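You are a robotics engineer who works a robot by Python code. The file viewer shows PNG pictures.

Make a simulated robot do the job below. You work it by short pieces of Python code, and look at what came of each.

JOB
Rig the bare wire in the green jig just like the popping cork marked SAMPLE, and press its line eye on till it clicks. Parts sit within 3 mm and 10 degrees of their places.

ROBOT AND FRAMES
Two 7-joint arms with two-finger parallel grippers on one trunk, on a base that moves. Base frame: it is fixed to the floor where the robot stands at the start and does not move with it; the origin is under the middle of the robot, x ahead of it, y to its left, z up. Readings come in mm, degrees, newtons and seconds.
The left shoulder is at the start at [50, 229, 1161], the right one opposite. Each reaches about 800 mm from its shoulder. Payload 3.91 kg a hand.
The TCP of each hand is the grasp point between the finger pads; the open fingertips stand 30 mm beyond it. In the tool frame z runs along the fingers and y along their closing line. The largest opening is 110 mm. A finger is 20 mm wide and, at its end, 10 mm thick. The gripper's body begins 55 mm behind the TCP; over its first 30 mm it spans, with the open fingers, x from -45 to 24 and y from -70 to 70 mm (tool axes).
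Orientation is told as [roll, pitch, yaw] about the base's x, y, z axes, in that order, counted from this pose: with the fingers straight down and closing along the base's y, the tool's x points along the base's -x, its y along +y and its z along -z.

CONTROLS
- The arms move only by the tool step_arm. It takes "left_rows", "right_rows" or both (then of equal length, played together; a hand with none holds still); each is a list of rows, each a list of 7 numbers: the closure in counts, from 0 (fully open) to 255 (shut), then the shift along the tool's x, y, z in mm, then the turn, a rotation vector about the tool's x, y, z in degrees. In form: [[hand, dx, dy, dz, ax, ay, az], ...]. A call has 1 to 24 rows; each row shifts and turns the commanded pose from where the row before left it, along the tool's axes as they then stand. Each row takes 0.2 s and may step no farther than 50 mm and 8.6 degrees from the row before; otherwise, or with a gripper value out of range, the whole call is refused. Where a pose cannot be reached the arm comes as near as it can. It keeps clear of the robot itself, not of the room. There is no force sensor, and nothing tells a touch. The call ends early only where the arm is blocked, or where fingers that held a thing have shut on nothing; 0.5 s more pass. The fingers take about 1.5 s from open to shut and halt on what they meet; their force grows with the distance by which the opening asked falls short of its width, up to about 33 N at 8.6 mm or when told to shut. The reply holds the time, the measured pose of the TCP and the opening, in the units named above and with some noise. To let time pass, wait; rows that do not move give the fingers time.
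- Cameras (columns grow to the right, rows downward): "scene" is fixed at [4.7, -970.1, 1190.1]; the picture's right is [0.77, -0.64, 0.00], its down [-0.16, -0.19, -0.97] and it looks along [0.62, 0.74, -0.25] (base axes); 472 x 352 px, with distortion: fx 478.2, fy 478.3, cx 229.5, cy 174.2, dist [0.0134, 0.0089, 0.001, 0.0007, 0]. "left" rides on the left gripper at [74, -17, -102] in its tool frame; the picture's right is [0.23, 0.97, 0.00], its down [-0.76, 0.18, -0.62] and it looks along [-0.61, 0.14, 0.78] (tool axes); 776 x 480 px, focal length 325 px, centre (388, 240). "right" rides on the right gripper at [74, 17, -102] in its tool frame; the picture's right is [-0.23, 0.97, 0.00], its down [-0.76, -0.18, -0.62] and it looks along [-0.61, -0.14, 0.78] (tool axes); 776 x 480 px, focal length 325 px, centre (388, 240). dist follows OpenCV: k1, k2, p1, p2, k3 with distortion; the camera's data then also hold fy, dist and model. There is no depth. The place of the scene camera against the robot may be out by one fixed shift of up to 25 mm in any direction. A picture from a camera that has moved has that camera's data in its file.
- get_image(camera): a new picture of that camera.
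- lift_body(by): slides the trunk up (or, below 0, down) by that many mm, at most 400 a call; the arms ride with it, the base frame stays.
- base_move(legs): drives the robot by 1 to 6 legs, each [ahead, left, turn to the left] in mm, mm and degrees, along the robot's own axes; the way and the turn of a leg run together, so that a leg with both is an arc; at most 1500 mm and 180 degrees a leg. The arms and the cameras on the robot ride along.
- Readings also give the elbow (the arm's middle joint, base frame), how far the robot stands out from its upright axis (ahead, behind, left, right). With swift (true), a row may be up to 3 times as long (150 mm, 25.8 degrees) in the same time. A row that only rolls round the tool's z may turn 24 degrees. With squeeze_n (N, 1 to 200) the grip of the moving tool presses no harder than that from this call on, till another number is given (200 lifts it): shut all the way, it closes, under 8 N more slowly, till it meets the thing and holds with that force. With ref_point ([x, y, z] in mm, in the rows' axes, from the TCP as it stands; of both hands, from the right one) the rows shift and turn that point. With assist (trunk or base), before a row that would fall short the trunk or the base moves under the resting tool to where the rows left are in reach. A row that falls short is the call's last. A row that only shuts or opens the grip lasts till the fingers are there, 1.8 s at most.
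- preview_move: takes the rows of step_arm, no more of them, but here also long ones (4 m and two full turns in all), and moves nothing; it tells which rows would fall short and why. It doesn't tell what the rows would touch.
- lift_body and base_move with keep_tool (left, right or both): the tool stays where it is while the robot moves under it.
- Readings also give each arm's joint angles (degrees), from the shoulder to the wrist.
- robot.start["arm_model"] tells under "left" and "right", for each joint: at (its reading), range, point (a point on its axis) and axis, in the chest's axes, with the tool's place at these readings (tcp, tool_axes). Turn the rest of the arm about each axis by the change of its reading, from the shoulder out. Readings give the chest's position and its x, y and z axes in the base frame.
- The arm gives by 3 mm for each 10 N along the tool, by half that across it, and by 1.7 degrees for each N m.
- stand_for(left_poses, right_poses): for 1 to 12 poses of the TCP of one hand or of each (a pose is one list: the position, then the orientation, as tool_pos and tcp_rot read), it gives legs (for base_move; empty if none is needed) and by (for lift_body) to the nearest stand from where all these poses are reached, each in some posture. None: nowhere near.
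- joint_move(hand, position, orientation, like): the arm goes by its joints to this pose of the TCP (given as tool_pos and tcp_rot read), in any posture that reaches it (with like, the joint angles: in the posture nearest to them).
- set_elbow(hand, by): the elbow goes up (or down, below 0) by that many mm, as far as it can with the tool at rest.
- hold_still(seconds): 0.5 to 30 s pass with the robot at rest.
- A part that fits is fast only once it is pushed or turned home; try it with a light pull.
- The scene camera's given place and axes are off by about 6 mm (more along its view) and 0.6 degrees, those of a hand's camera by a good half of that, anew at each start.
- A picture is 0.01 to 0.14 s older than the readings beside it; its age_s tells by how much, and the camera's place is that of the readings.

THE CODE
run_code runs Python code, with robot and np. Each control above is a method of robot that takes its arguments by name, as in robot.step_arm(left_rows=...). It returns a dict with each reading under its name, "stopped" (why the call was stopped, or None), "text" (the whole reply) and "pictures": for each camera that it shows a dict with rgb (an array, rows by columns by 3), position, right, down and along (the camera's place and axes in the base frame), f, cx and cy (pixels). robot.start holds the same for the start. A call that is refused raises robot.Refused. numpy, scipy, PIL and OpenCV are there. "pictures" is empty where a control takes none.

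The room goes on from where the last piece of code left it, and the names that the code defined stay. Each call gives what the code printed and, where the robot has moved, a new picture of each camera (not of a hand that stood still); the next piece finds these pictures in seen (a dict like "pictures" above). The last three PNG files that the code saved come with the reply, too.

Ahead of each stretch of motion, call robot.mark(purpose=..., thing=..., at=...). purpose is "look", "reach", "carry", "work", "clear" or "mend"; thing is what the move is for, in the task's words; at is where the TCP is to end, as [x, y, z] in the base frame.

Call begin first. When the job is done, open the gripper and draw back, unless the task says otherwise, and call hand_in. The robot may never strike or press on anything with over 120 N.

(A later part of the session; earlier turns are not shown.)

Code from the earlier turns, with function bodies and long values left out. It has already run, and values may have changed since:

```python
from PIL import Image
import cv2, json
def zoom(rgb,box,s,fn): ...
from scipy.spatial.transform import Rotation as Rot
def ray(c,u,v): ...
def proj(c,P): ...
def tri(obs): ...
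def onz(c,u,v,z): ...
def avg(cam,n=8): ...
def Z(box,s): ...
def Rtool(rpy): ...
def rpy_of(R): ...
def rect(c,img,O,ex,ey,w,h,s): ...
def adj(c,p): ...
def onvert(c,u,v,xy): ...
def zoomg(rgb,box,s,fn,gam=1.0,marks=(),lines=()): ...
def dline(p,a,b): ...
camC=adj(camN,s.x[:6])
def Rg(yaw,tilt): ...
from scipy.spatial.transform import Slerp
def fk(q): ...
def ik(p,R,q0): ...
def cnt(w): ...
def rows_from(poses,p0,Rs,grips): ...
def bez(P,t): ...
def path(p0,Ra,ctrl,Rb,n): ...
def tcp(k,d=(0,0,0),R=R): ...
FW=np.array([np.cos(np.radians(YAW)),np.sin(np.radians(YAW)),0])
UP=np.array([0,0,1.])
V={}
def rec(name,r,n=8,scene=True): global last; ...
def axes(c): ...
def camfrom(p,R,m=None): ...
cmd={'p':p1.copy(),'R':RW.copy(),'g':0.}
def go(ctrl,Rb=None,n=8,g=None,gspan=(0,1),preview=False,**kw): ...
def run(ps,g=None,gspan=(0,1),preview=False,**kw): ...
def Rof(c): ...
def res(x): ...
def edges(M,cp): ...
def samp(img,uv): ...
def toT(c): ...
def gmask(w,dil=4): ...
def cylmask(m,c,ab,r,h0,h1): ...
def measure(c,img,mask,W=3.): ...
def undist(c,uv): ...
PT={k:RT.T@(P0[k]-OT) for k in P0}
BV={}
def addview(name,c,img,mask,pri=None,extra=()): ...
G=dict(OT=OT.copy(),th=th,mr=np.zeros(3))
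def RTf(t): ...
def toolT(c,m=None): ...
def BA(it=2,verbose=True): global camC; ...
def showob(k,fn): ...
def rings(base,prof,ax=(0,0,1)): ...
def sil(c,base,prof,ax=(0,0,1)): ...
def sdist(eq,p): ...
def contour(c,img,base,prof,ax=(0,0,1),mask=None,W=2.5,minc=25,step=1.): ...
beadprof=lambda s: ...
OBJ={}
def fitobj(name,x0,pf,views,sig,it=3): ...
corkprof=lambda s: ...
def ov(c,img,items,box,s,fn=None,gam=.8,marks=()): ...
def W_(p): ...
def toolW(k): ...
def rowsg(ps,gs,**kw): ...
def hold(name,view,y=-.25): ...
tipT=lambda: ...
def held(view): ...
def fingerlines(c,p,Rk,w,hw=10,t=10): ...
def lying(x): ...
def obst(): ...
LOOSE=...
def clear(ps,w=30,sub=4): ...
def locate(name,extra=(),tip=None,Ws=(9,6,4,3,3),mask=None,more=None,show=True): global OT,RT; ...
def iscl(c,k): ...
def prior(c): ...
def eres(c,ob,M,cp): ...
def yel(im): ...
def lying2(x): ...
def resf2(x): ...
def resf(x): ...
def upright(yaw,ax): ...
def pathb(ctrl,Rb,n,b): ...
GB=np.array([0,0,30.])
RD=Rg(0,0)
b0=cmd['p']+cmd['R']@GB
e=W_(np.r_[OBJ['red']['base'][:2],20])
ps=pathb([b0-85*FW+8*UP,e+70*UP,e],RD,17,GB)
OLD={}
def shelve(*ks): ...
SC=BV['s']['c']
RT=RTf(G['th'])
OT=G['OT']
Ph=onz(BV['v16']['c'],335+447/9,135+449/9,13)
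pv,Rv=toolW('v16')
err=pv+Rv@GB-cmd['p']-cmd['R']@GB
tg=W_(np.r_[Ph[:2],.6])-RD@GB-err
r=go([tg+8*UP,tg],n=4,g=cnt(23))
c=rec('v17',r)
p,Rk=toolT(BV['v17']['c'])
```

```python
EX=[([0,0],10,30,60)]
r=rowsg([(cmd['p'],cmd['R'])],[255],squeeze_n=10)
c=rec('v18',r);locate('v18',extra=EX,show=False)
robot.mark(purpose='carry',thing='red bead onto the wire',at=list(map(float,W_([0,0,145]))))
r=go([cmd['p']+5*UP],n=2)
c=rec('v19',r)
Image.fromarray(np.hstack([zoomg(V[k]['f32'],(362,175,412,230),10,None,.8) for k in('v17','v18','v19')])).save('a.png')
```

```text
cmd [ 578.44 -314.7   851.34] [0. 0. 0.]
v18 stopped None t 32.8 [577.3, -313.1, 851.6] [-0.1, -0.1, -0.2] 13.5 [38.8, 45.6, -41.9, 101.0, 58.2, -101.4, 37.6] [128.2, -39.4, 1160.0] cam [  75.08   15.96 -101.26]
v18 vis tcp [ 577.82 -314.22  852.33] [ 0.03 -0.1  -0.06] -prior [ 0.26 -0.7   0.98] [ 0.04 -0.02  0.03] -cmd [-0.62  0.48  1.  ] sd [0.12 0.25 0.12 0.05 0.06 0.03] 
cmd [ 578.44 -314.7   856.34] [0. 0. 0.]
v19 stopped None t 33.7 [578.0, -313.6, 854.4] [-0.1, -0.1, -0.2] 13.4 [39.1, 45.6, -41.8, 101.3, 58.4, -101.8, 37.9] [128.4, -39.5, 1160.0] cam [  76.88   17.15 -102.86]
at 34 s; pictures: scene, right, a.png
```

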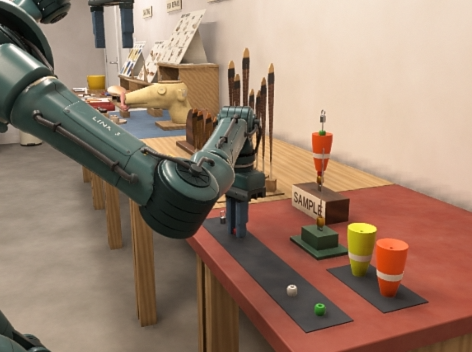

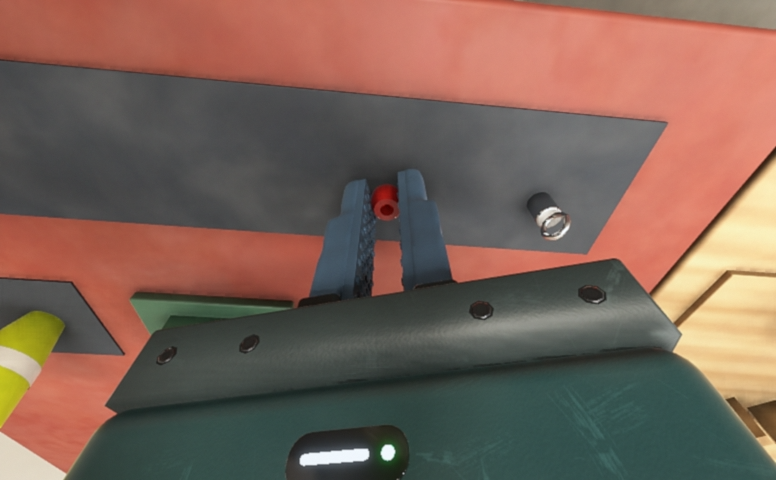

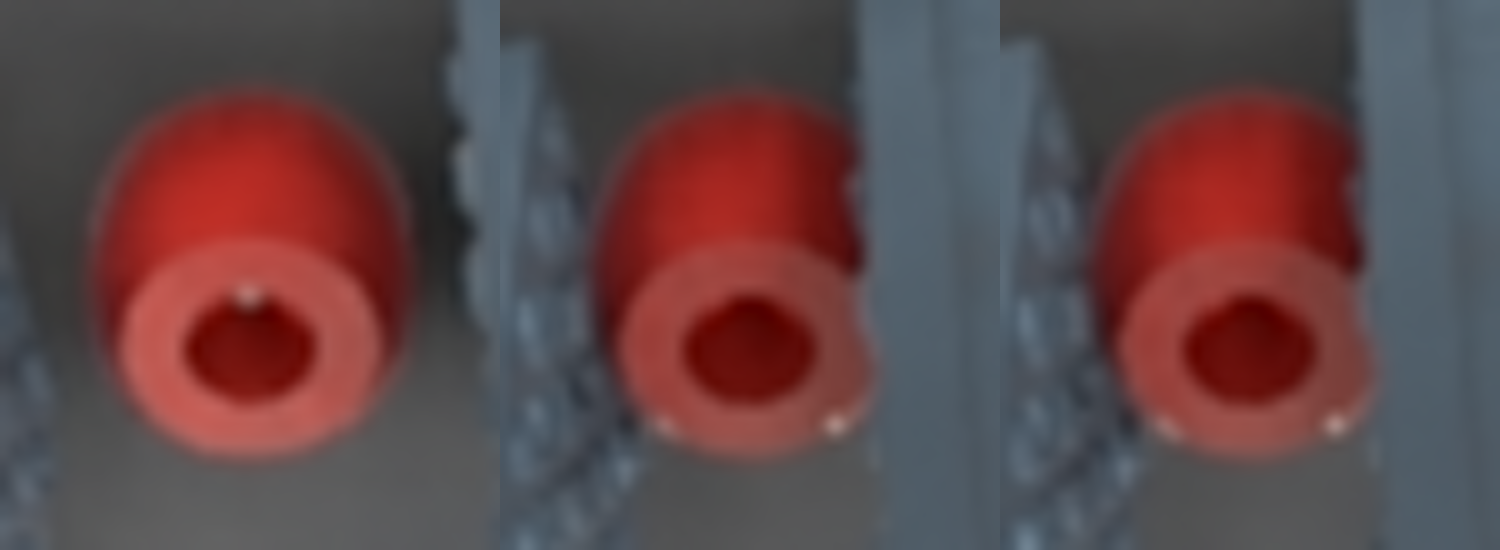

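```python
def holdtop(name,view,uv,h,prof):
    p,Rk=toolT(BV[view]['c']);P=onz(BV[view]['c'],*uv,h)-[0,0,h];Hh=dict(name=name,b=Rk.T@(P-p),ax=Rk.T@UP,prof=prof);print(P.round(2),Hh['b'].round(2),Hh['ax'].round(3));return Hh
H=holdtop('red','v18',(387.0,209.9),13,beadprof([13,7.1,5.4,3.5]))
ps=pathb([W_([-120,101,170]),W_([-50,42,235]),W_([0,0,225]),W_([0,0,202])],RD,12,H['b']);clear(ps,14)
r=run(ps);LOOSE.pop('red');PT['red']=np.zeros(3)
c=rec('v20',r,12)
def heldmask(d=4):
    m=np.zeros((480,776),np.uint8);cv2.fillConvexPoly(m,sil(camC,H['b'],H['prof'],H['ax'])[0].astype(np.int32),1);return cv2.dilate(m,np.ones((2*d+1,)*2,np.uint8))
locate('v20',extra=EX,mask=heldmask())
print(held('v20')[0]-tipT(),held('v20')[2]);cc=BV['v20']['c']
ov(cc,c['f32'],[held('v20')],(335,80,425,230),8,'a.png',marks=[proj(cc,tipT())]);showob('v20','b.png')
```

```text
[-120.63  101.26    0.  ] [-1.33 -0.07 30.85] [-0.002  0.    -1.   ]
{'wire': (17, 'fing'), 'sample': (104, 'body'), 'yellow': (144, 'fing'), 'jig': (62, 'lip'), 'block': (138, 'body'), 'white': (172, 'body'), 'red': (-8, 'fing'), 'eye': (44, 'lip'), 'green': (227, 'body'), 'orange': (192, 'fing')}
cmd [ 660.68 -448.18 1054.34] [0. 0. 0.]
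v20 stopped None t 36.4 [659.9, -447.2, 1054.2] [-0.1, -0.1, -0.2] 13.4 [87.7, 53.4, -69.5, 70.4, 82.2, -107.1, 15.8] [128.5, -39.2, 1160.8] cam [  73.19   17.27 -100.96]
v20 vis tcp [ 660.61 -446.9  1053.79] [-0.04 -0.06 -0.08] -prior [-0.5   0.01 -0.01] [-0.06  0.02 -0.02] -cmd [-0.06  1.27 -0.55] sd [0.47 0.34 0.21 0.05 0.08 0.02] {'m2F': (110, -0.06), 'm2B': (34, -0.05), 'm2R': (21, 0.05), 'm2L': (57, -0.2), 'pF': (69, 0.79), 'pB': (58, 0.15), 'pR': (48, 0.19), 'pL': (47, 0.05), 'bTF': (41, -0.1), 'bBF': (38, -0.0), 'lB': (76, -0.2), 'lT': (85, 0.22), 'lL': (18, -0.07)}
[-0.09692316  1.54749254 16.07291309] [0.00027235 0.00130249 0.99999911]
v20 {'m2F': -0.06, 'm2B': -0.05, 'm2R': 0.05, 'm2L': -0.2, 'pF': 0.79, 'pB': 0.15, 'pR': 0.19, 'pL': 0.05, 'bTF': -0.1, 'bBF': -0.0, 'lB': -0.2, 'lT': 0.22, 'lL': -0.07}
at 36 s; pictures: scene, right, a.png, b.png
```

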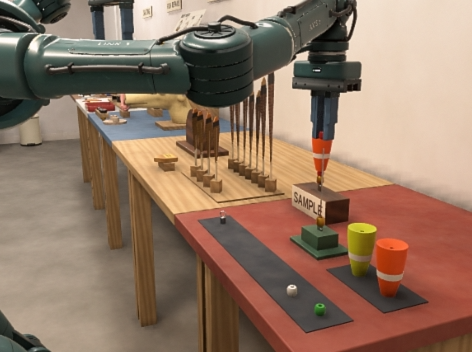

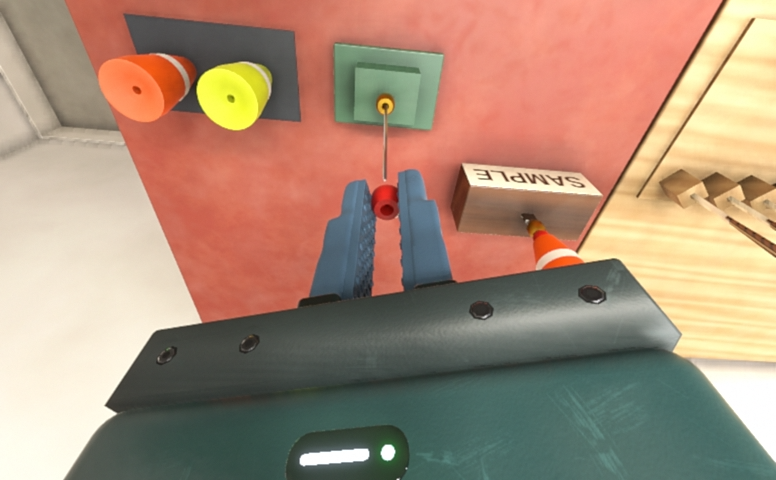

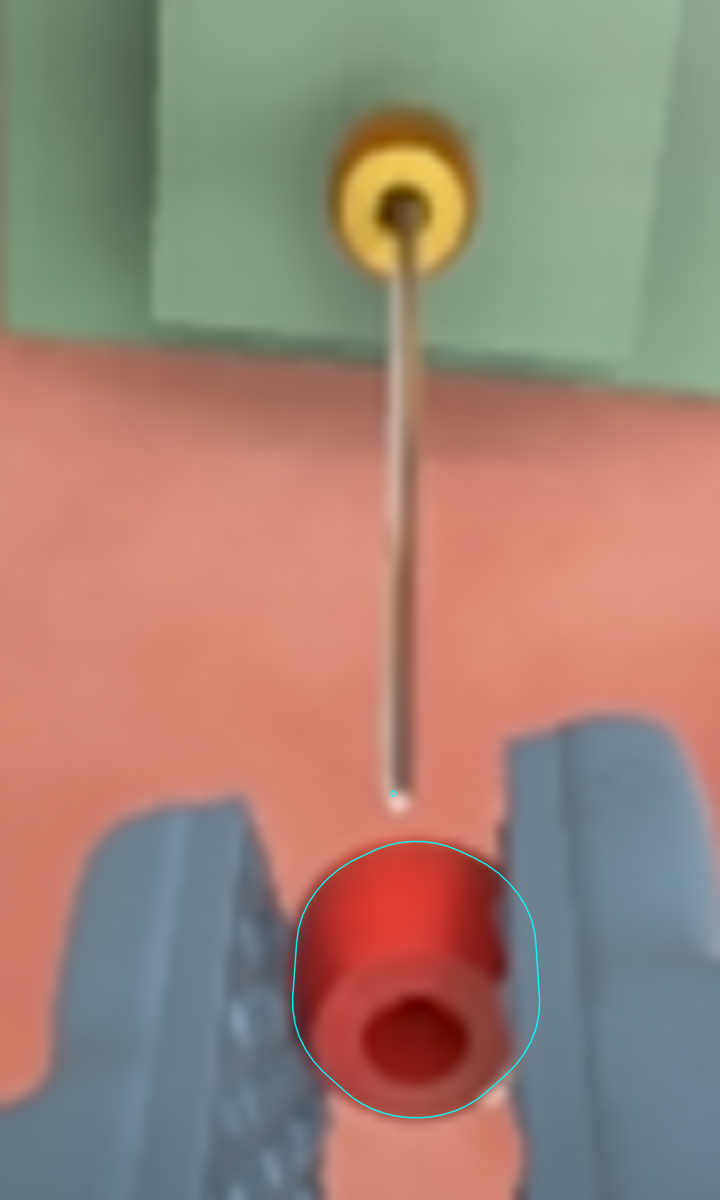

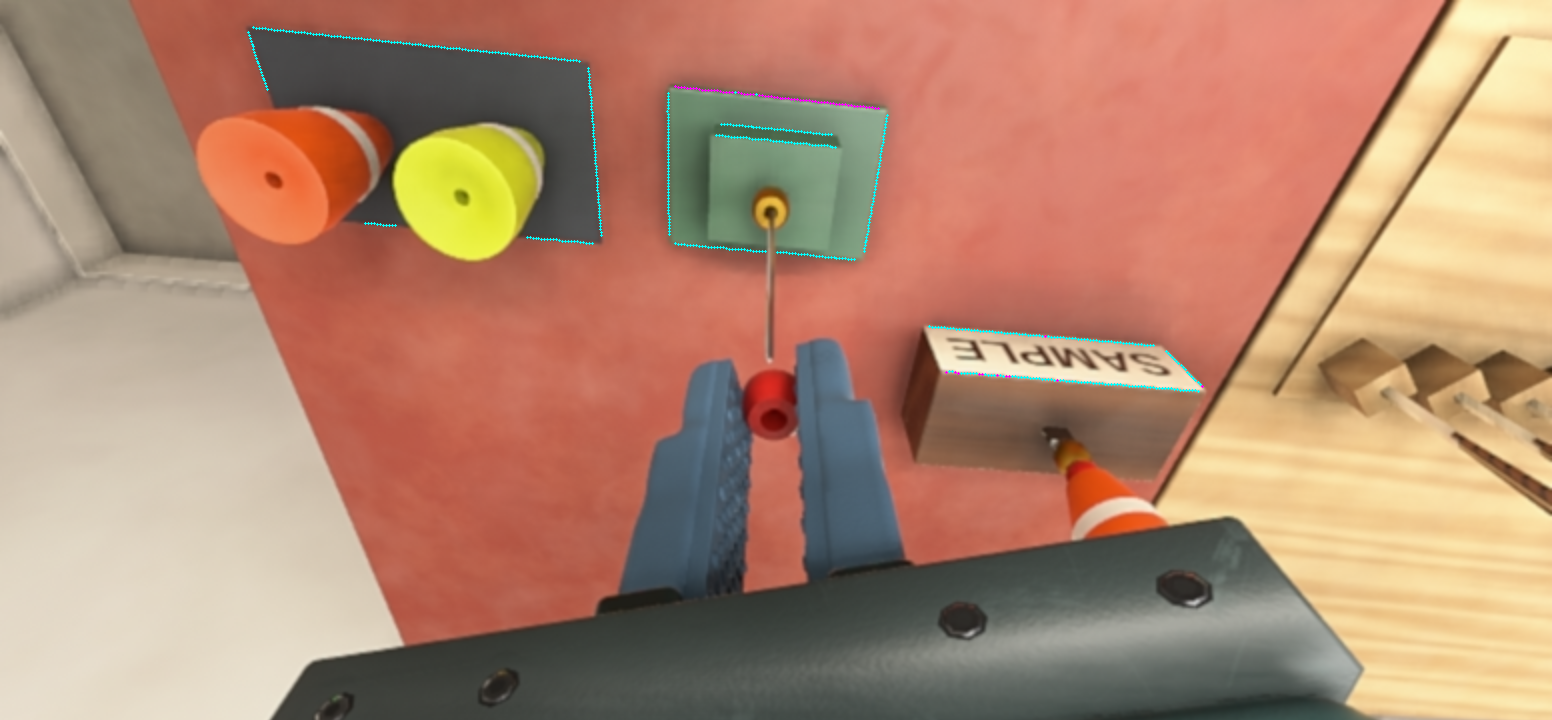

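```python
TIP=onz(cc,384.75,180.1,186);print(TIP)
d=TIP-held('v20')[0];print(d);dw=RT@np.r_[d[:2],0]
r=go([cmd['p']+dw-4*UP,cmd['p']+dw-8*UP,cmd['p']+dw+(d[2]+1)*UP],n=4)
c=rec('v21',r,10);locate('v21',extra=EX,mask=heldmask())
print(held('v21')[0]-TIP);cc=BV['v21']['c']
ov(cc,c['f32'],[held('v21')],(335,80,425,230),8,'a.png',marks=[proj(cc,TIP-[0,0,h]) for h in(0,20,40,60,100)]);
```

```text
[ -0.16118353  -0.0534223  186.        ]
[  0.25955562  -1.23009302 -15.45430877]
cmd [ 660.54 -449.43 1039.88] [0. 0. 0.]
v21 stopped None t 37.5 [660.3, -449.0, 1039.8] [-0.1, -0.1, -0.1] 13.4 [85.8, 54.0, -69.5, 71.2, 81.9, -105.3, 15.9] [128.5, -39.1, 1160.8] cam [ 74.66  17.3  -98.96]
v21 vis tcp [ 661.28 -448.06 1039.13] [-0.07 -0.13 -0.08] -prior [0.5  0.74 0.71] [-0.01 -0.03 -0.08] -cmd [ 0.74  1.37 -0.75] sd [0.44 0.31 0.2  0.05 0.08 0.02] {'m2F': (116, -0.05), 'm2B': (30, -0.04), 'm2R': (23, 0.03), 'm2L': (59, -0.21), 'pF': (72, 0.99), 'pB': (62, 0.05), 'pR': (50, 0.12), 'pL': (49, 0.07), 'bTF': (43, -0.11), 'bBF': (39, 0.03), 'lB': (79, -0.16), 'lT': (89, 0.23), 'lL': (19, -0.1)}
[0.77527927 0.33704855 0.7974036 ]
at 38 s; pictures: scene, right, a.png
```

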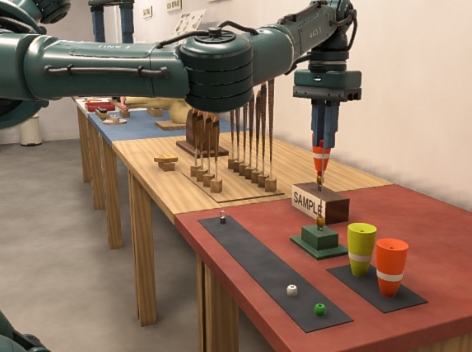

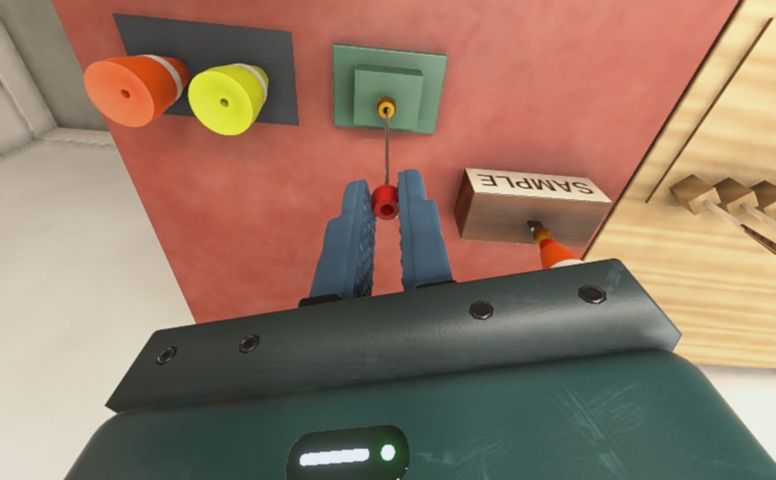

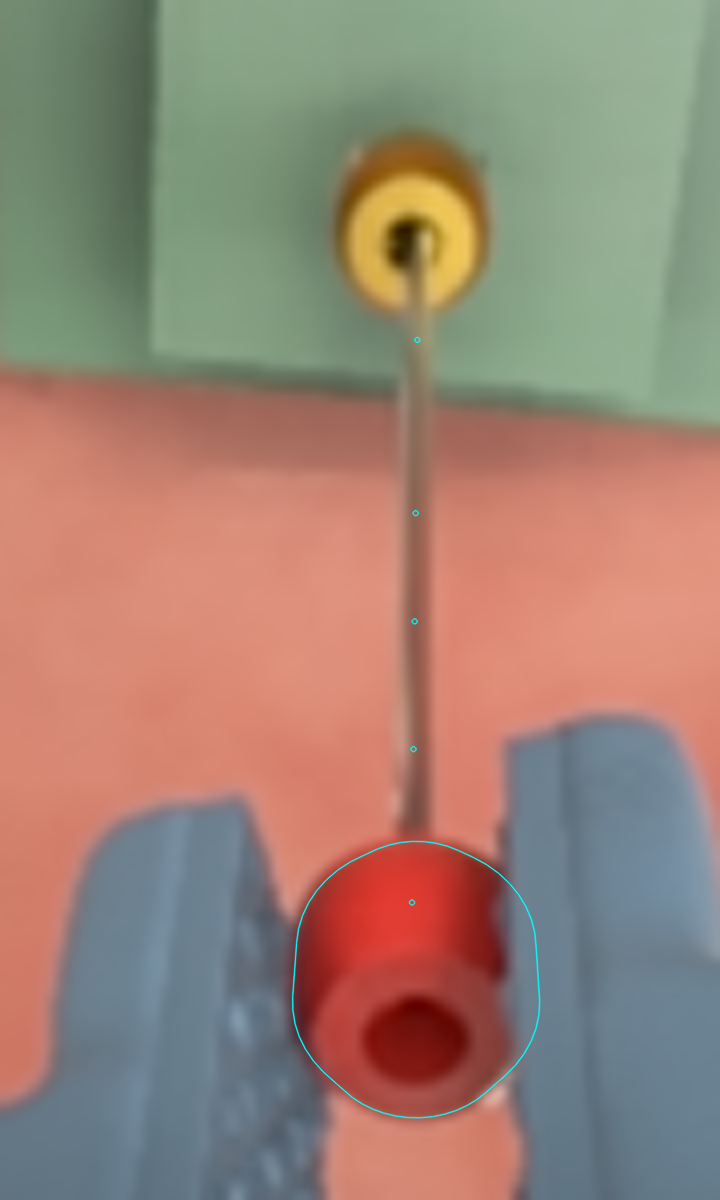

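```python
def shift(a,b,box,ch=lambda im:im[...,0]-im[...,1]):
    A=ch(V[a]['f32'])[box[1]:box[3],box[0]:box[2]];B=ch(V[b]['f32'])[box[1]-8:box[3]+8,box[0]-8:box[2]+8]
    up=lambda x:cv2.resize(x,None,fx=4,fy=4,interpolation=cv2.INTER_CUBIC)
    m=cv2.matchTemplate(up(B),up(A),cv2.TM_CCOEFF_NORMED);j,i=np.unravel_index(m.argmax(),m.shape);return np.array([i/4-8,j/4-8]),m.max()
dw=RT@np.array([-.6,-.2,0])
r=go([cmd['p']+dw-2*UP,cmd['p']+dw-8*UP],n=3)
c=rec('v22',r,6);locate('v22',extra=EX,mask=heldmask(),show=False);d=held('v22')[0]-TIP;sh=shift('v21','v22',(370,180,398,224));print(d,sh)
if np.abs(sh[0]).max()<.6 and d[2]<-6:
    dw=-.6*RT@np.r_[d[:2],0]
    r=go([cmd['p']+dw-20*UP,cmd['p']+dw-(72+d[2])*UP],n=7)
    c=rec('v23',r,6);locate('v23',extra=EX,mask=heldmask(),show=False);print(held('v23')[0]-TIP)
zoomg(c['f32'],(330,130,450,310),6,'a.png',.7);
```

```text
cmd [ 659.9  -449.43 1031.88] [0. 0. 0.]
v22 stopped None t 38.5 [661.2, -450.1, 1030.4] [-0.1, -0.1, -0.2] 13.4 [84.8, 54.4, -69.5, 71.7, 81.8, -104.4, 16.0] [128.4, -39.2, 1160.8] cam [  76.49   18.65 -102.47]
v22 vis tcp [ 660.16 -448.53 1031.  ] [-0.1  -0.15 -0.13] -prior [-0.67  0.65  0.19] [-0.05  0.01 -0.07] -cmd [ 0.25  0.9  -0.89] sd [0.42 0.29 0.2  0.05 0.08 0.02] 
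[-0.12576458 -0.47547926 -7.3359755 ] (array([0., 0.]), np.float32(0.9964478))
cmd [ 660.07 -449.18  967.22] [0. 0. 0.]
v23 stopped None t 40.3 [658.6, -449.0, 965.7] [-0.1, -0.1, -0.2] 13.4 [78.6, 55.7, -72.5, 73.4, 81.5, -95.7, 16.6] [127.9, -39.8, 1160.3] cam [  75.79   17.96 -100.96]
v23 vis tcp [ 659.   -447.95  966.47] [-0.01 -0.12 -0.07] -prior [0.52 0.54 1.17] [ 0.06 -0.06  0.04] -cmd [-1.07  1.23 -0.75] sd [0.28 0.14 0.13 0.03 0.07 0.01] 
[ -1.44120227  -0.24010619 -71.86561725]
at 40 s; pictures: scene, right, a.png
```

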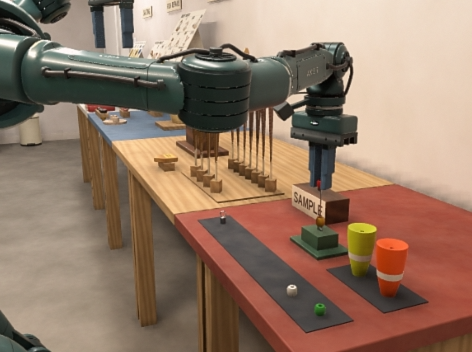

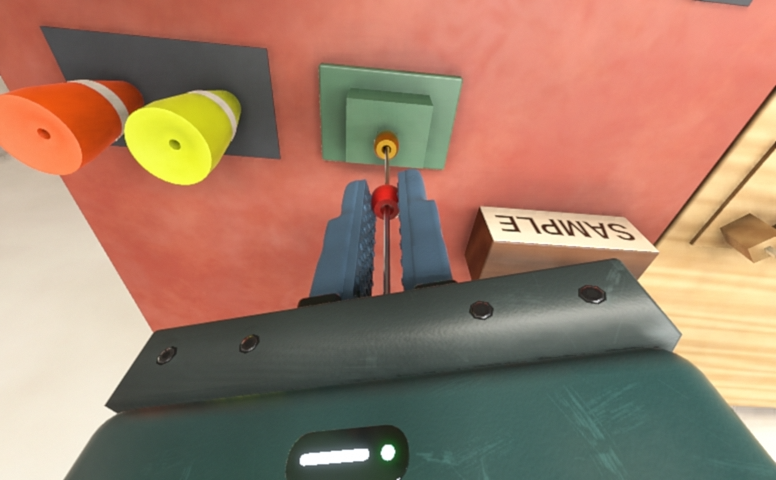

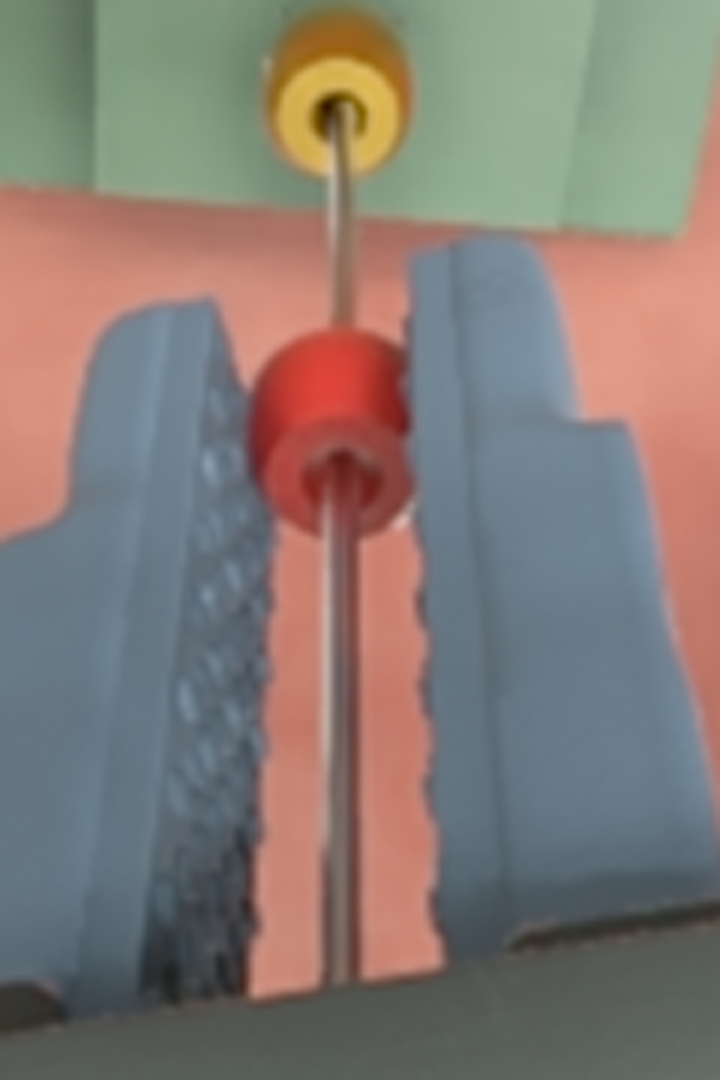

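```python
def clear(ps,w=30,sub=4,extra={}):
    boxes={'body':([-47,-74,-105],[26,74,-53]),'lip':([-32,-74,-55],[-15,74,-35]),'cam':([55,-8,-135],[98,42,-92]),'wrist':([-48,-55,-235],[48,55,-100]),
      'fL':([-10,w/2,-5],[10,w/2+11,30]),'fR':([-10,-w/2-11,-5],[10,-w/2,30]),'fL2':([-11,w/2,-55],[11,w/2+21,2]),'fR2':([-11,-w/2-21,-55],[11,-w/2,2]),**extra}
    out={};P=[(cmd['p'],cmd['R'])]+list(ps);ob={k:(np.array([W_(x) for x in Q]),rad) for k,(Q,rad) in obst().items()}
    for (pa,Ra),(pb,Rb) in zip(P[:-1],P[1:]):
        sl=Slerp([0,1],Rot.from_matrix([Ra,Rb]))
        for t in np.linspace(0,1,sub+1)[1:]:
            p=pa+(pb-pa)*t;R_=sl(t).as_matrix()
            for k,(Q,rad) in ob.items():
                q=(Q-p)@R_
                for bn,(l,h) in boxes.items():
                    d=np.linalg.norm(np.maximum(np.maximum(l-q,q-h),0),axis=1).min()-rad
                    if d<out.get(k,(1e9,))[0]: out[k]=(round(float(d),1),bn)
    print(out);return out
fitobj('orange',OBJ['orange']['x'],corkprof,['v1','v2','v5','v20','s'],np.array([5,5,5,5]+[2.]*7),3)
ob_=OBJ['orange']['base']
ps=pathb([W_([-1,0,245]),W_([-15,0,250]),W_([-10,-189,215]),W_([ob_[0],ob_[1],130]),W_([ob_[0],ob_[1],92])],RD,13,GB)
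o=clear(ps,56);print([ (RT.T@(p+R_@GB-OT)).round(0) for p,R_ in ps]);assert o['wire'][0]>10
robot.mark(purpose='clear',thing='red bead',at=list(map(float,cmd['p'])))
r=rowsg([(cmd['p'],cmd['R'])],[cnt(30)])
robot.mark(purpose='reach',thing='orange cork',at=list(map(float,W_([ob_[0],ob_[1],85]))))
r=run(ps,g=cnt(56),gspan=(0,.2))
EX=[([0,0],10,30,75)]
c=rec('v24',r,8);locate('v24',extra=EX)
ov(BV['v24']['c'],c['f32'],[(ob_,OBJ['orange']['prof'])],(290,90,500,270),6,'a.png');
zoomg(c['scene']['f32'],(295,140,350,245),10,'b.png');
```

```text
orange [   0.02 -189.64    0.61   79.46   10.46   13.33   16.27   18.24   19.25   21.32   22.01] {'v1': (163, -0.04, 0.16), 'v2': (188, -0.17, 0.21), 'v5': (266, -0.02, 0.11), 'v20': (263, 0.17, 0.23), 's': (154, -0.07, 0.19)}
{'wire': (12.1, 'lip'), 'sample': (87.0, 'body'), 'yellow': (15.1, 'fL'), 'jig': (86.0, 'fL'), 'block': (113.7, 'fL'), 'white': (132.2, 'fL'), 'eye': (192.8, 'fL'), 'green': (129.8, 'fL'), 'orange': (12.6, 'fL')}
[array([ -2.,  -1., 125.]), array([ -2.,  -1., 149.]), array([ -3.,  -4., 179.]), array([ -5., -14., 205.]), array([ -7., -37., 219.]), array([ -8., -74., 217.]), array([  -8., -116.,  201.]), array([  -6., -153.,  175.]), array([  -3., -176.,  146.]), array([  -1., -186.,  122.]), array([  -0., -189.,  104.]), array([   0., -190.,   95.]), array([   0., -190.,   92.])]
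cmd [ 660.07 -449.18  967.22] [0. 0. 0.]
cmd [ 602.58 -628.34  943.48] [0. 0. 0.]
v24 stopped None t 43.7 [600.2, -625.8, 942.2] [-0.1, -0.1, -0.2] 56.5 [75.0, 68.0, -71.7, 57.8, 83.0, -90.7, -10.9] [127.9, -39.1, 1159.8] cam [  75.49   17.06 -100.56]
v24 vis tcp [ 601.1  -625.37  942.45] [ 0.28 -0.19  0.04] -prior [0.85 0.21 0.87] [ 0.22 -0.13  0.08] -cmd [-1.49  2.97 -1.04] sd [0.16 0.21 0.18 0.05 0.04 0.02] {'m1B': (15, -0.07), 'm2F': (147, 0.0), 'm2B': (6, -0.21), 'm2R': (74, 0.03), 'm2L': (31, -0.23), 'pF': (88, 1.21), 'pB': (40, 0.2), 'pL': (20, 0.16), 'bTF': (49, -0.28), 'bBF': (49, -0.1), 'bTB': (44, 0.12), 'bVL': (4, 0.17), 'bTL': (24, 0.0), 'lB': (48, -0.16), 'lT': (20, 0.26), 'wire': (8, 0.09)}
at 44 s; pictures: scene, right, a.png, b.png
```

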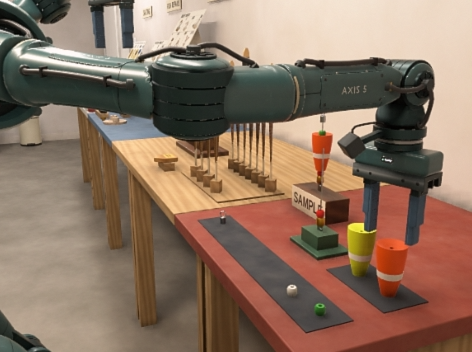

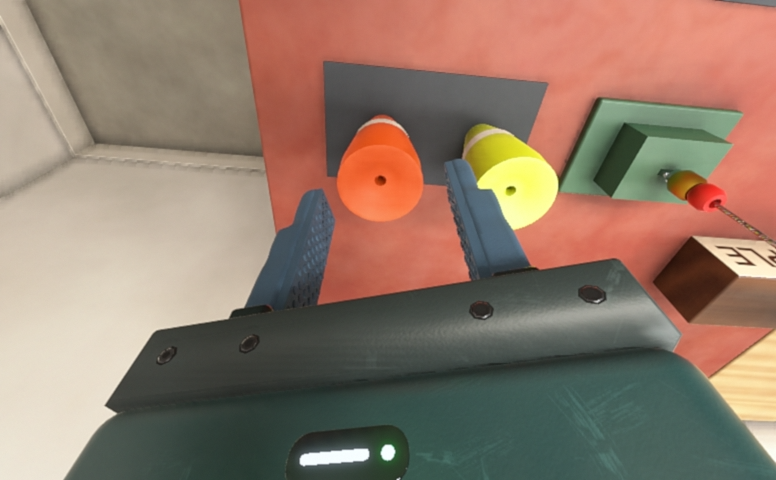

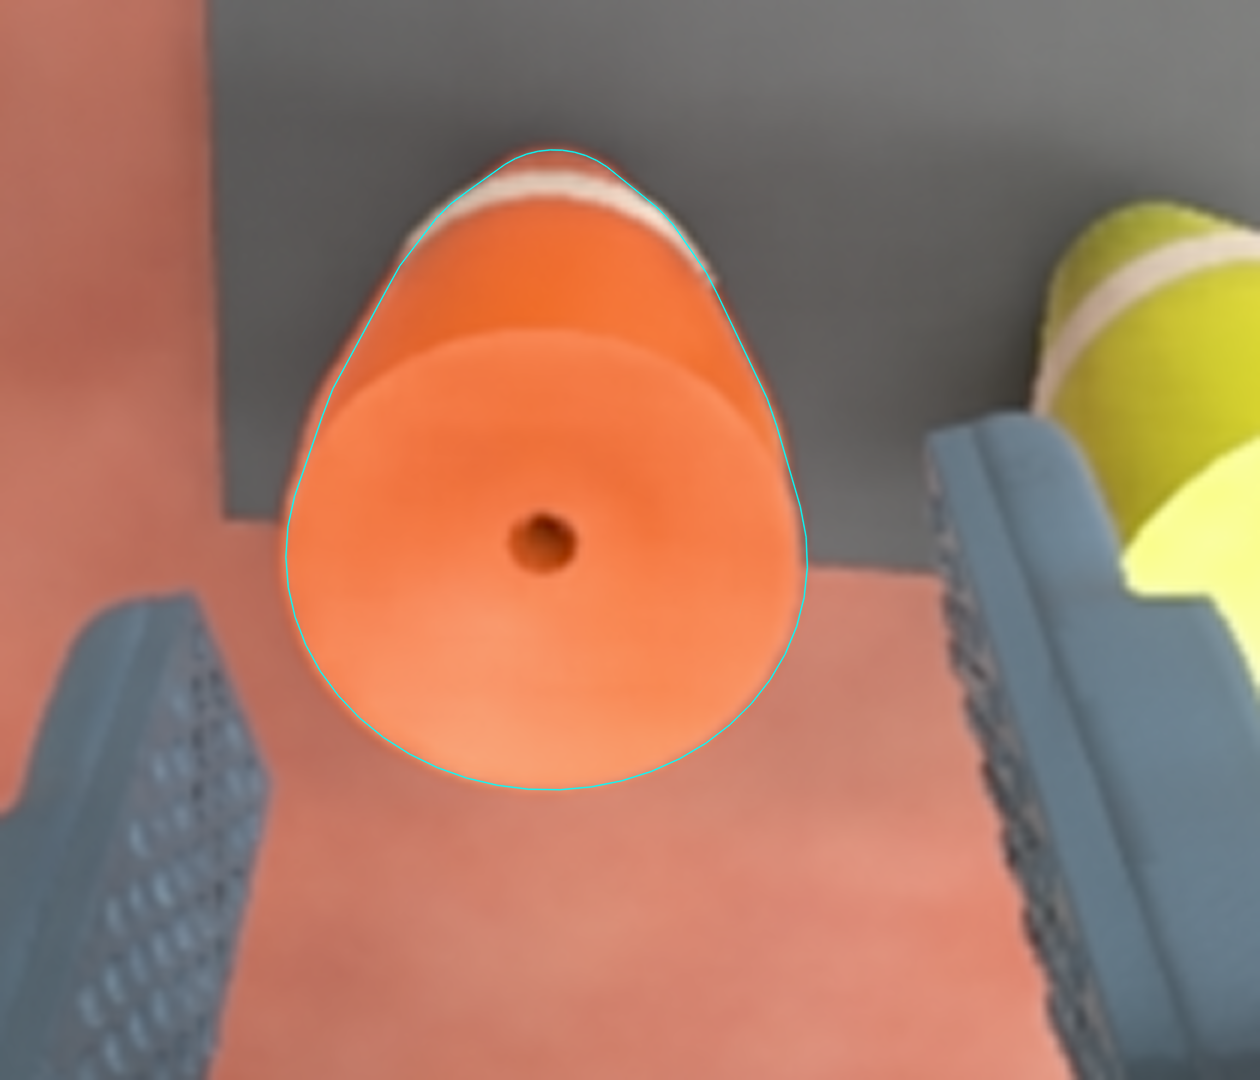

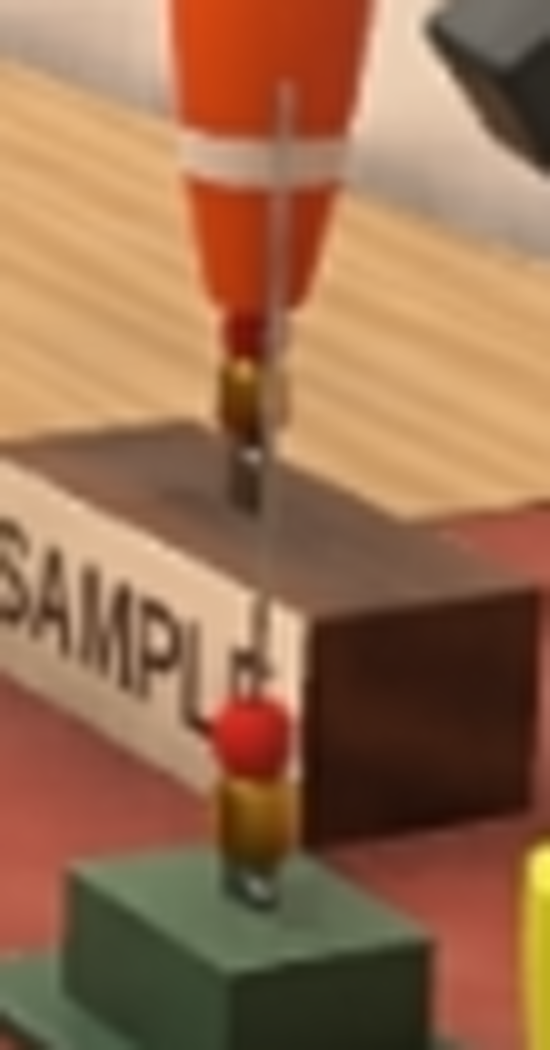

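```python
pv,Rv=toolW('v24');err=pv+Rv@GB-cmd['p']-cmd['R']@GB;print(err)
tg=W_([ob_[0],ob_[1]-.2,57])-RD@GB-.85*err
ps=path(cmd['p'],cmd['R'],[tg+30*UP,tg+15*UP,tg],RD,5);clear([(p+err,R_) for p,R_ in ps],56)
r=run(ps)
c=rec('v25',r,8);locate('v25',extra=EX,show=False)
p,Rk=toolT(BV['v25']['c']);print('cork top in tool',Rk.T@(ob_+[0,-.2,79.5]-p))
ov(BV['v25']['c'],c['f32'],[(ob_,OBJ['orange']['prof'])],(290,110,500,310),5,'a.png');
```

```text
[-1.38885478  3.11518467 -1.03541871]
{'wire': (103.6, 'body'), 'sample': (250.8, 'body'), 'yellow': (3.3, 'fL2'), 'jig': (112.5, 'fL'), 'block': (219.9, 'body'), 'white': (113.9, 'fL'), 'eye': (321.7, 'lip'), 'green': (111.3, 'fL'), 'orange': (2.4, 'fL')}
cmd [ 603.7  -631.17  909.36] [0. 0. 0.]
v25 stopped None t 45.2 [602.5, -629.2, 907.1] [-0.1, -0.2, -0.2] 56.5 [70.9, 66.5, -71.8, 54.9, 83.5, -86.1, -12.3] [127.9, -39.2, 1159.8] cam [  75.51   17.16 -101.39]
v25 vis tcp [ 602.14 -629.81  906.86] [ 0.16 -0.23 -0.1 ] -prior [-0.36 -0.68 -0.04] [ 0.22 -0.09  0.1 ] -cmd [-1.56  1.37 -2.51] sd [0.26 0.28 0.16 0.07 0.07 0.03] 
cork top in tool [-0.36016589  1.26744872  5.2663361 ]
at 45 s; pictures: scene, right, a.png
```

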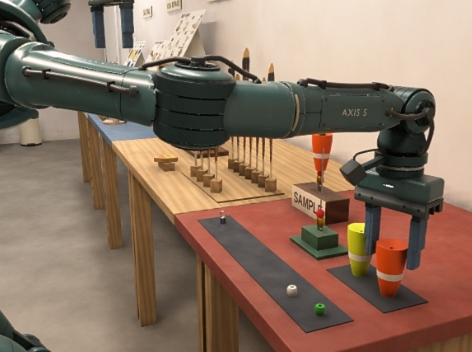

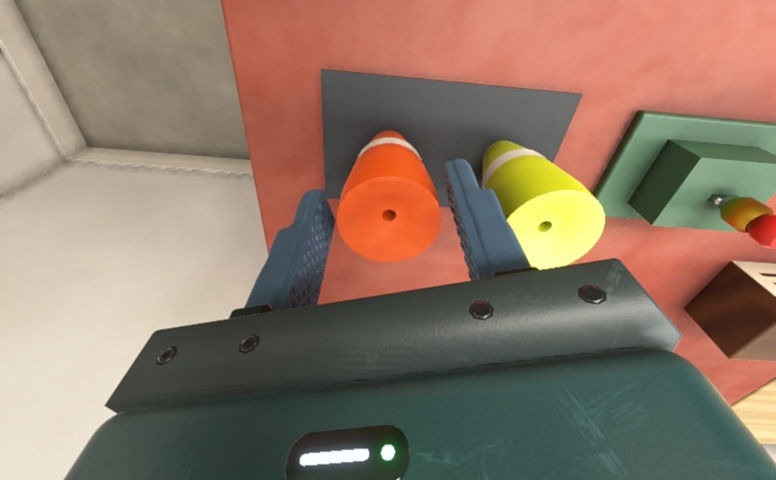

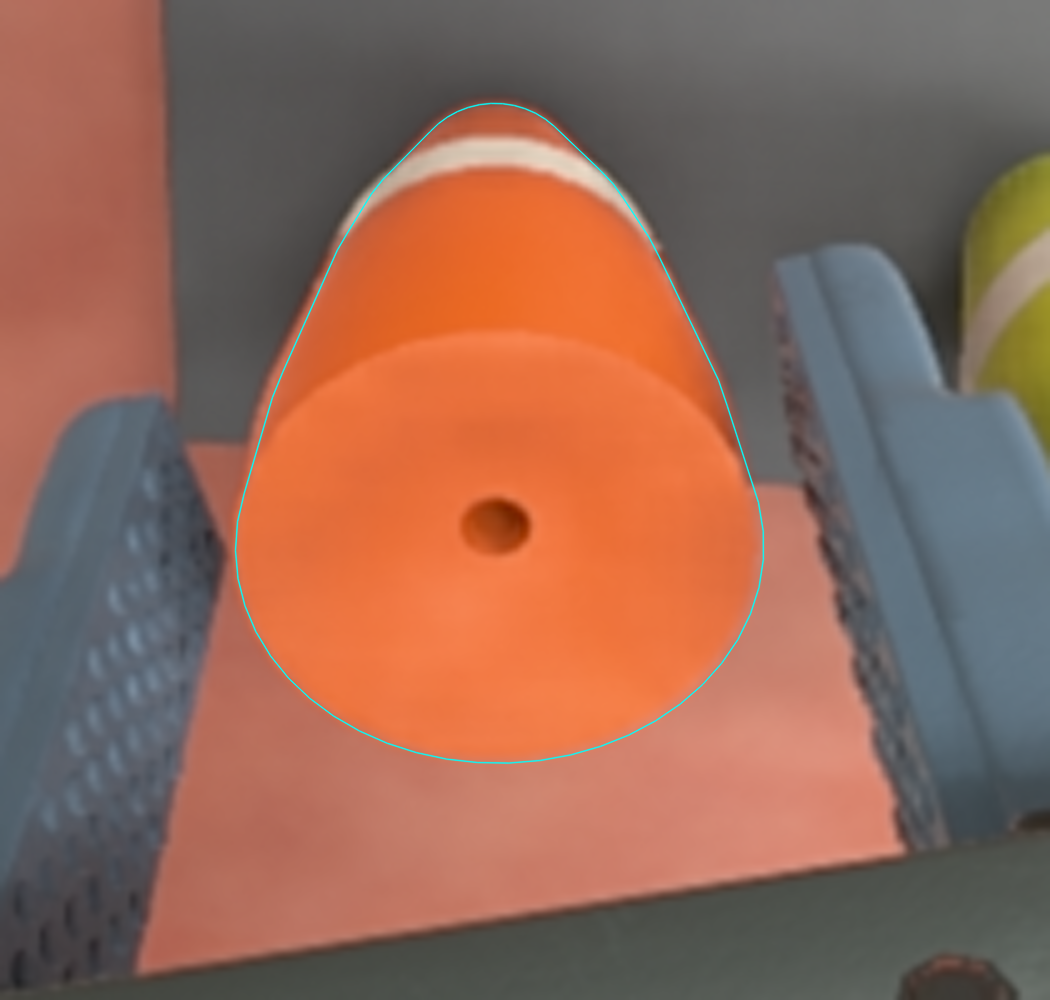

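```python
tg=cmd['p']+RD@[0,1.1,0]
r=rowsg([(tg,RD),(tg,RD)],[cnt(52),255],squeeze_n=12)
c=rec('v26',r,8);locate('v26',extra=EX,show=False)
assert 38<c['w']<46
p,Rk=toolT(BV['v26']['c']);H=dict(name='orange',b=Rk.T@(ob_+[0,-.2,0]-p),ax=Rk.T@UP,prof=OBJ['orange']['prof']);print(H['b'],H['ax'])
LOOSE.pop('orange')
ps=pathb([W_([0,-190,130]),W_([0,-190,235]),W_([0,-30,245]),W_([0,0,225]),W_([0,0,203])],RD,14,H['b']);o=clear(ps,44,extra={'cork':([-11,-11,5],[11,11,85]),'cork2':([-22,-22,5],[22,22,55])})
assert o['wire'][0]>10
robot.mark(purpose='carry',thing='orange cork onto the wire',at=list(map(float,W_([0,0,155]))))
r=run(ps);PT['orangehole']=PT['yellowhole']
c=rec('v27',r,12);locate('v27',extra=EX,mask=heldmask())
print(held('v27')[0]-TIP,held('v27')[2]);cc=BV['v27']['c']
Image.fromarray(np.hstack([ov(camC,V[k]['f32'],[(H['b'],H['prof'],H['ax'])],(325,70,455,275),6,marks=[proj(cc,TIP-[0,0,h]) for h in(0,20,40,60,100)]) for k in('v26','v27')])).save('a.png')
Image.fromarray(np.hstack([ov(SC,c['scene']['f32'],it,(295,75,355,175),11,marks=[proj(SC,TIP)]) for it in([held('v27')],[])])).save('b.png')
```

```text
cmd [ 603.7  -630.07  909.36] [0. 0. 0.]
v26 stopped None t 46.9 [600.9, -629.0, 907.6] [-0.1, -0.1, -0.2] 41.3 [71.0, 66.5, -71.7, 55.0, 83.4, -86.3, -12.2] [127.9, -39.2, 1159.8] cam [  73.78   17.36 -102.26]
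v26 vis tcp [ 602.85 -628.51  907.75] [ 0.29 -0.14 -0.01] -prior [ 1.07  0.23 -0.09] [ 0.34 -0.1   0.06] -cmd [-0.85  1.56 -1.62] sd [0.24 0.23 0.16 0.06 0.07 0.02] 
[ 0.53560197 -0.45351489 85.64730671] [-0.00241981  0.00511346 -0.999984  ]
{'wire': (17.6, 'cork'), 'sample': (133.8, 'cork2'), 'yellow': (10.3, 'fL2'), 'jig': (118.8, 'cork2'), 'block': (182.6, 'cork'), 'white': (108.1, 'cork2'), 'eye': (264.5, 'cork'), 'green': (94.1, 'cork2')}
cmd [ 662.54 -447.79 1110.13] [0. 0. 0.]
v27 stopped None t 50.0 [660.9, -444.9, 1110.6] [-0.1, -0.2, -0.2] 41.3 [101.4, 51.7, -81.3, 66.1, 89.3, -108.9, 15.0] [127.9, -39.2, 1159.3] cam [  74.4    15.46 -100.49]
v27 vis tcp [ 661.06 -445.76 1110.05] [-0.06 -0.13 -0.14] -prior [-0.33 -0.1   0.15] [ 0.02 -0.06 -0.01] -cmd [-1.49  2.03 -0.08] sd [0.6  0.24 0.25 0.03 0.09 0.02] {'m2F': (95, -0.07), 'm2B': (49, -0.11), 'm2R': (56, 0.04), 'm2L': (51, -0.1), 'pF': (60, 0.32), 'pB': (50, 0.27), 'pR': (43, -0.02), 'pL': (42, 0.11), 'bTF': (35, -0.16), 'bBF': (32, 0.08), 'lB': (64, -0.3), 'lT': (75, 0.2), 'lL': (13, -0.12), 'wire': (6, 0.03)}
[-1.68178757  1.49348348 16.92156393] [-0.0017088   0.00586858  0.99998132]
at 50 s; pictures: scene, right, a.png, b.png
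```

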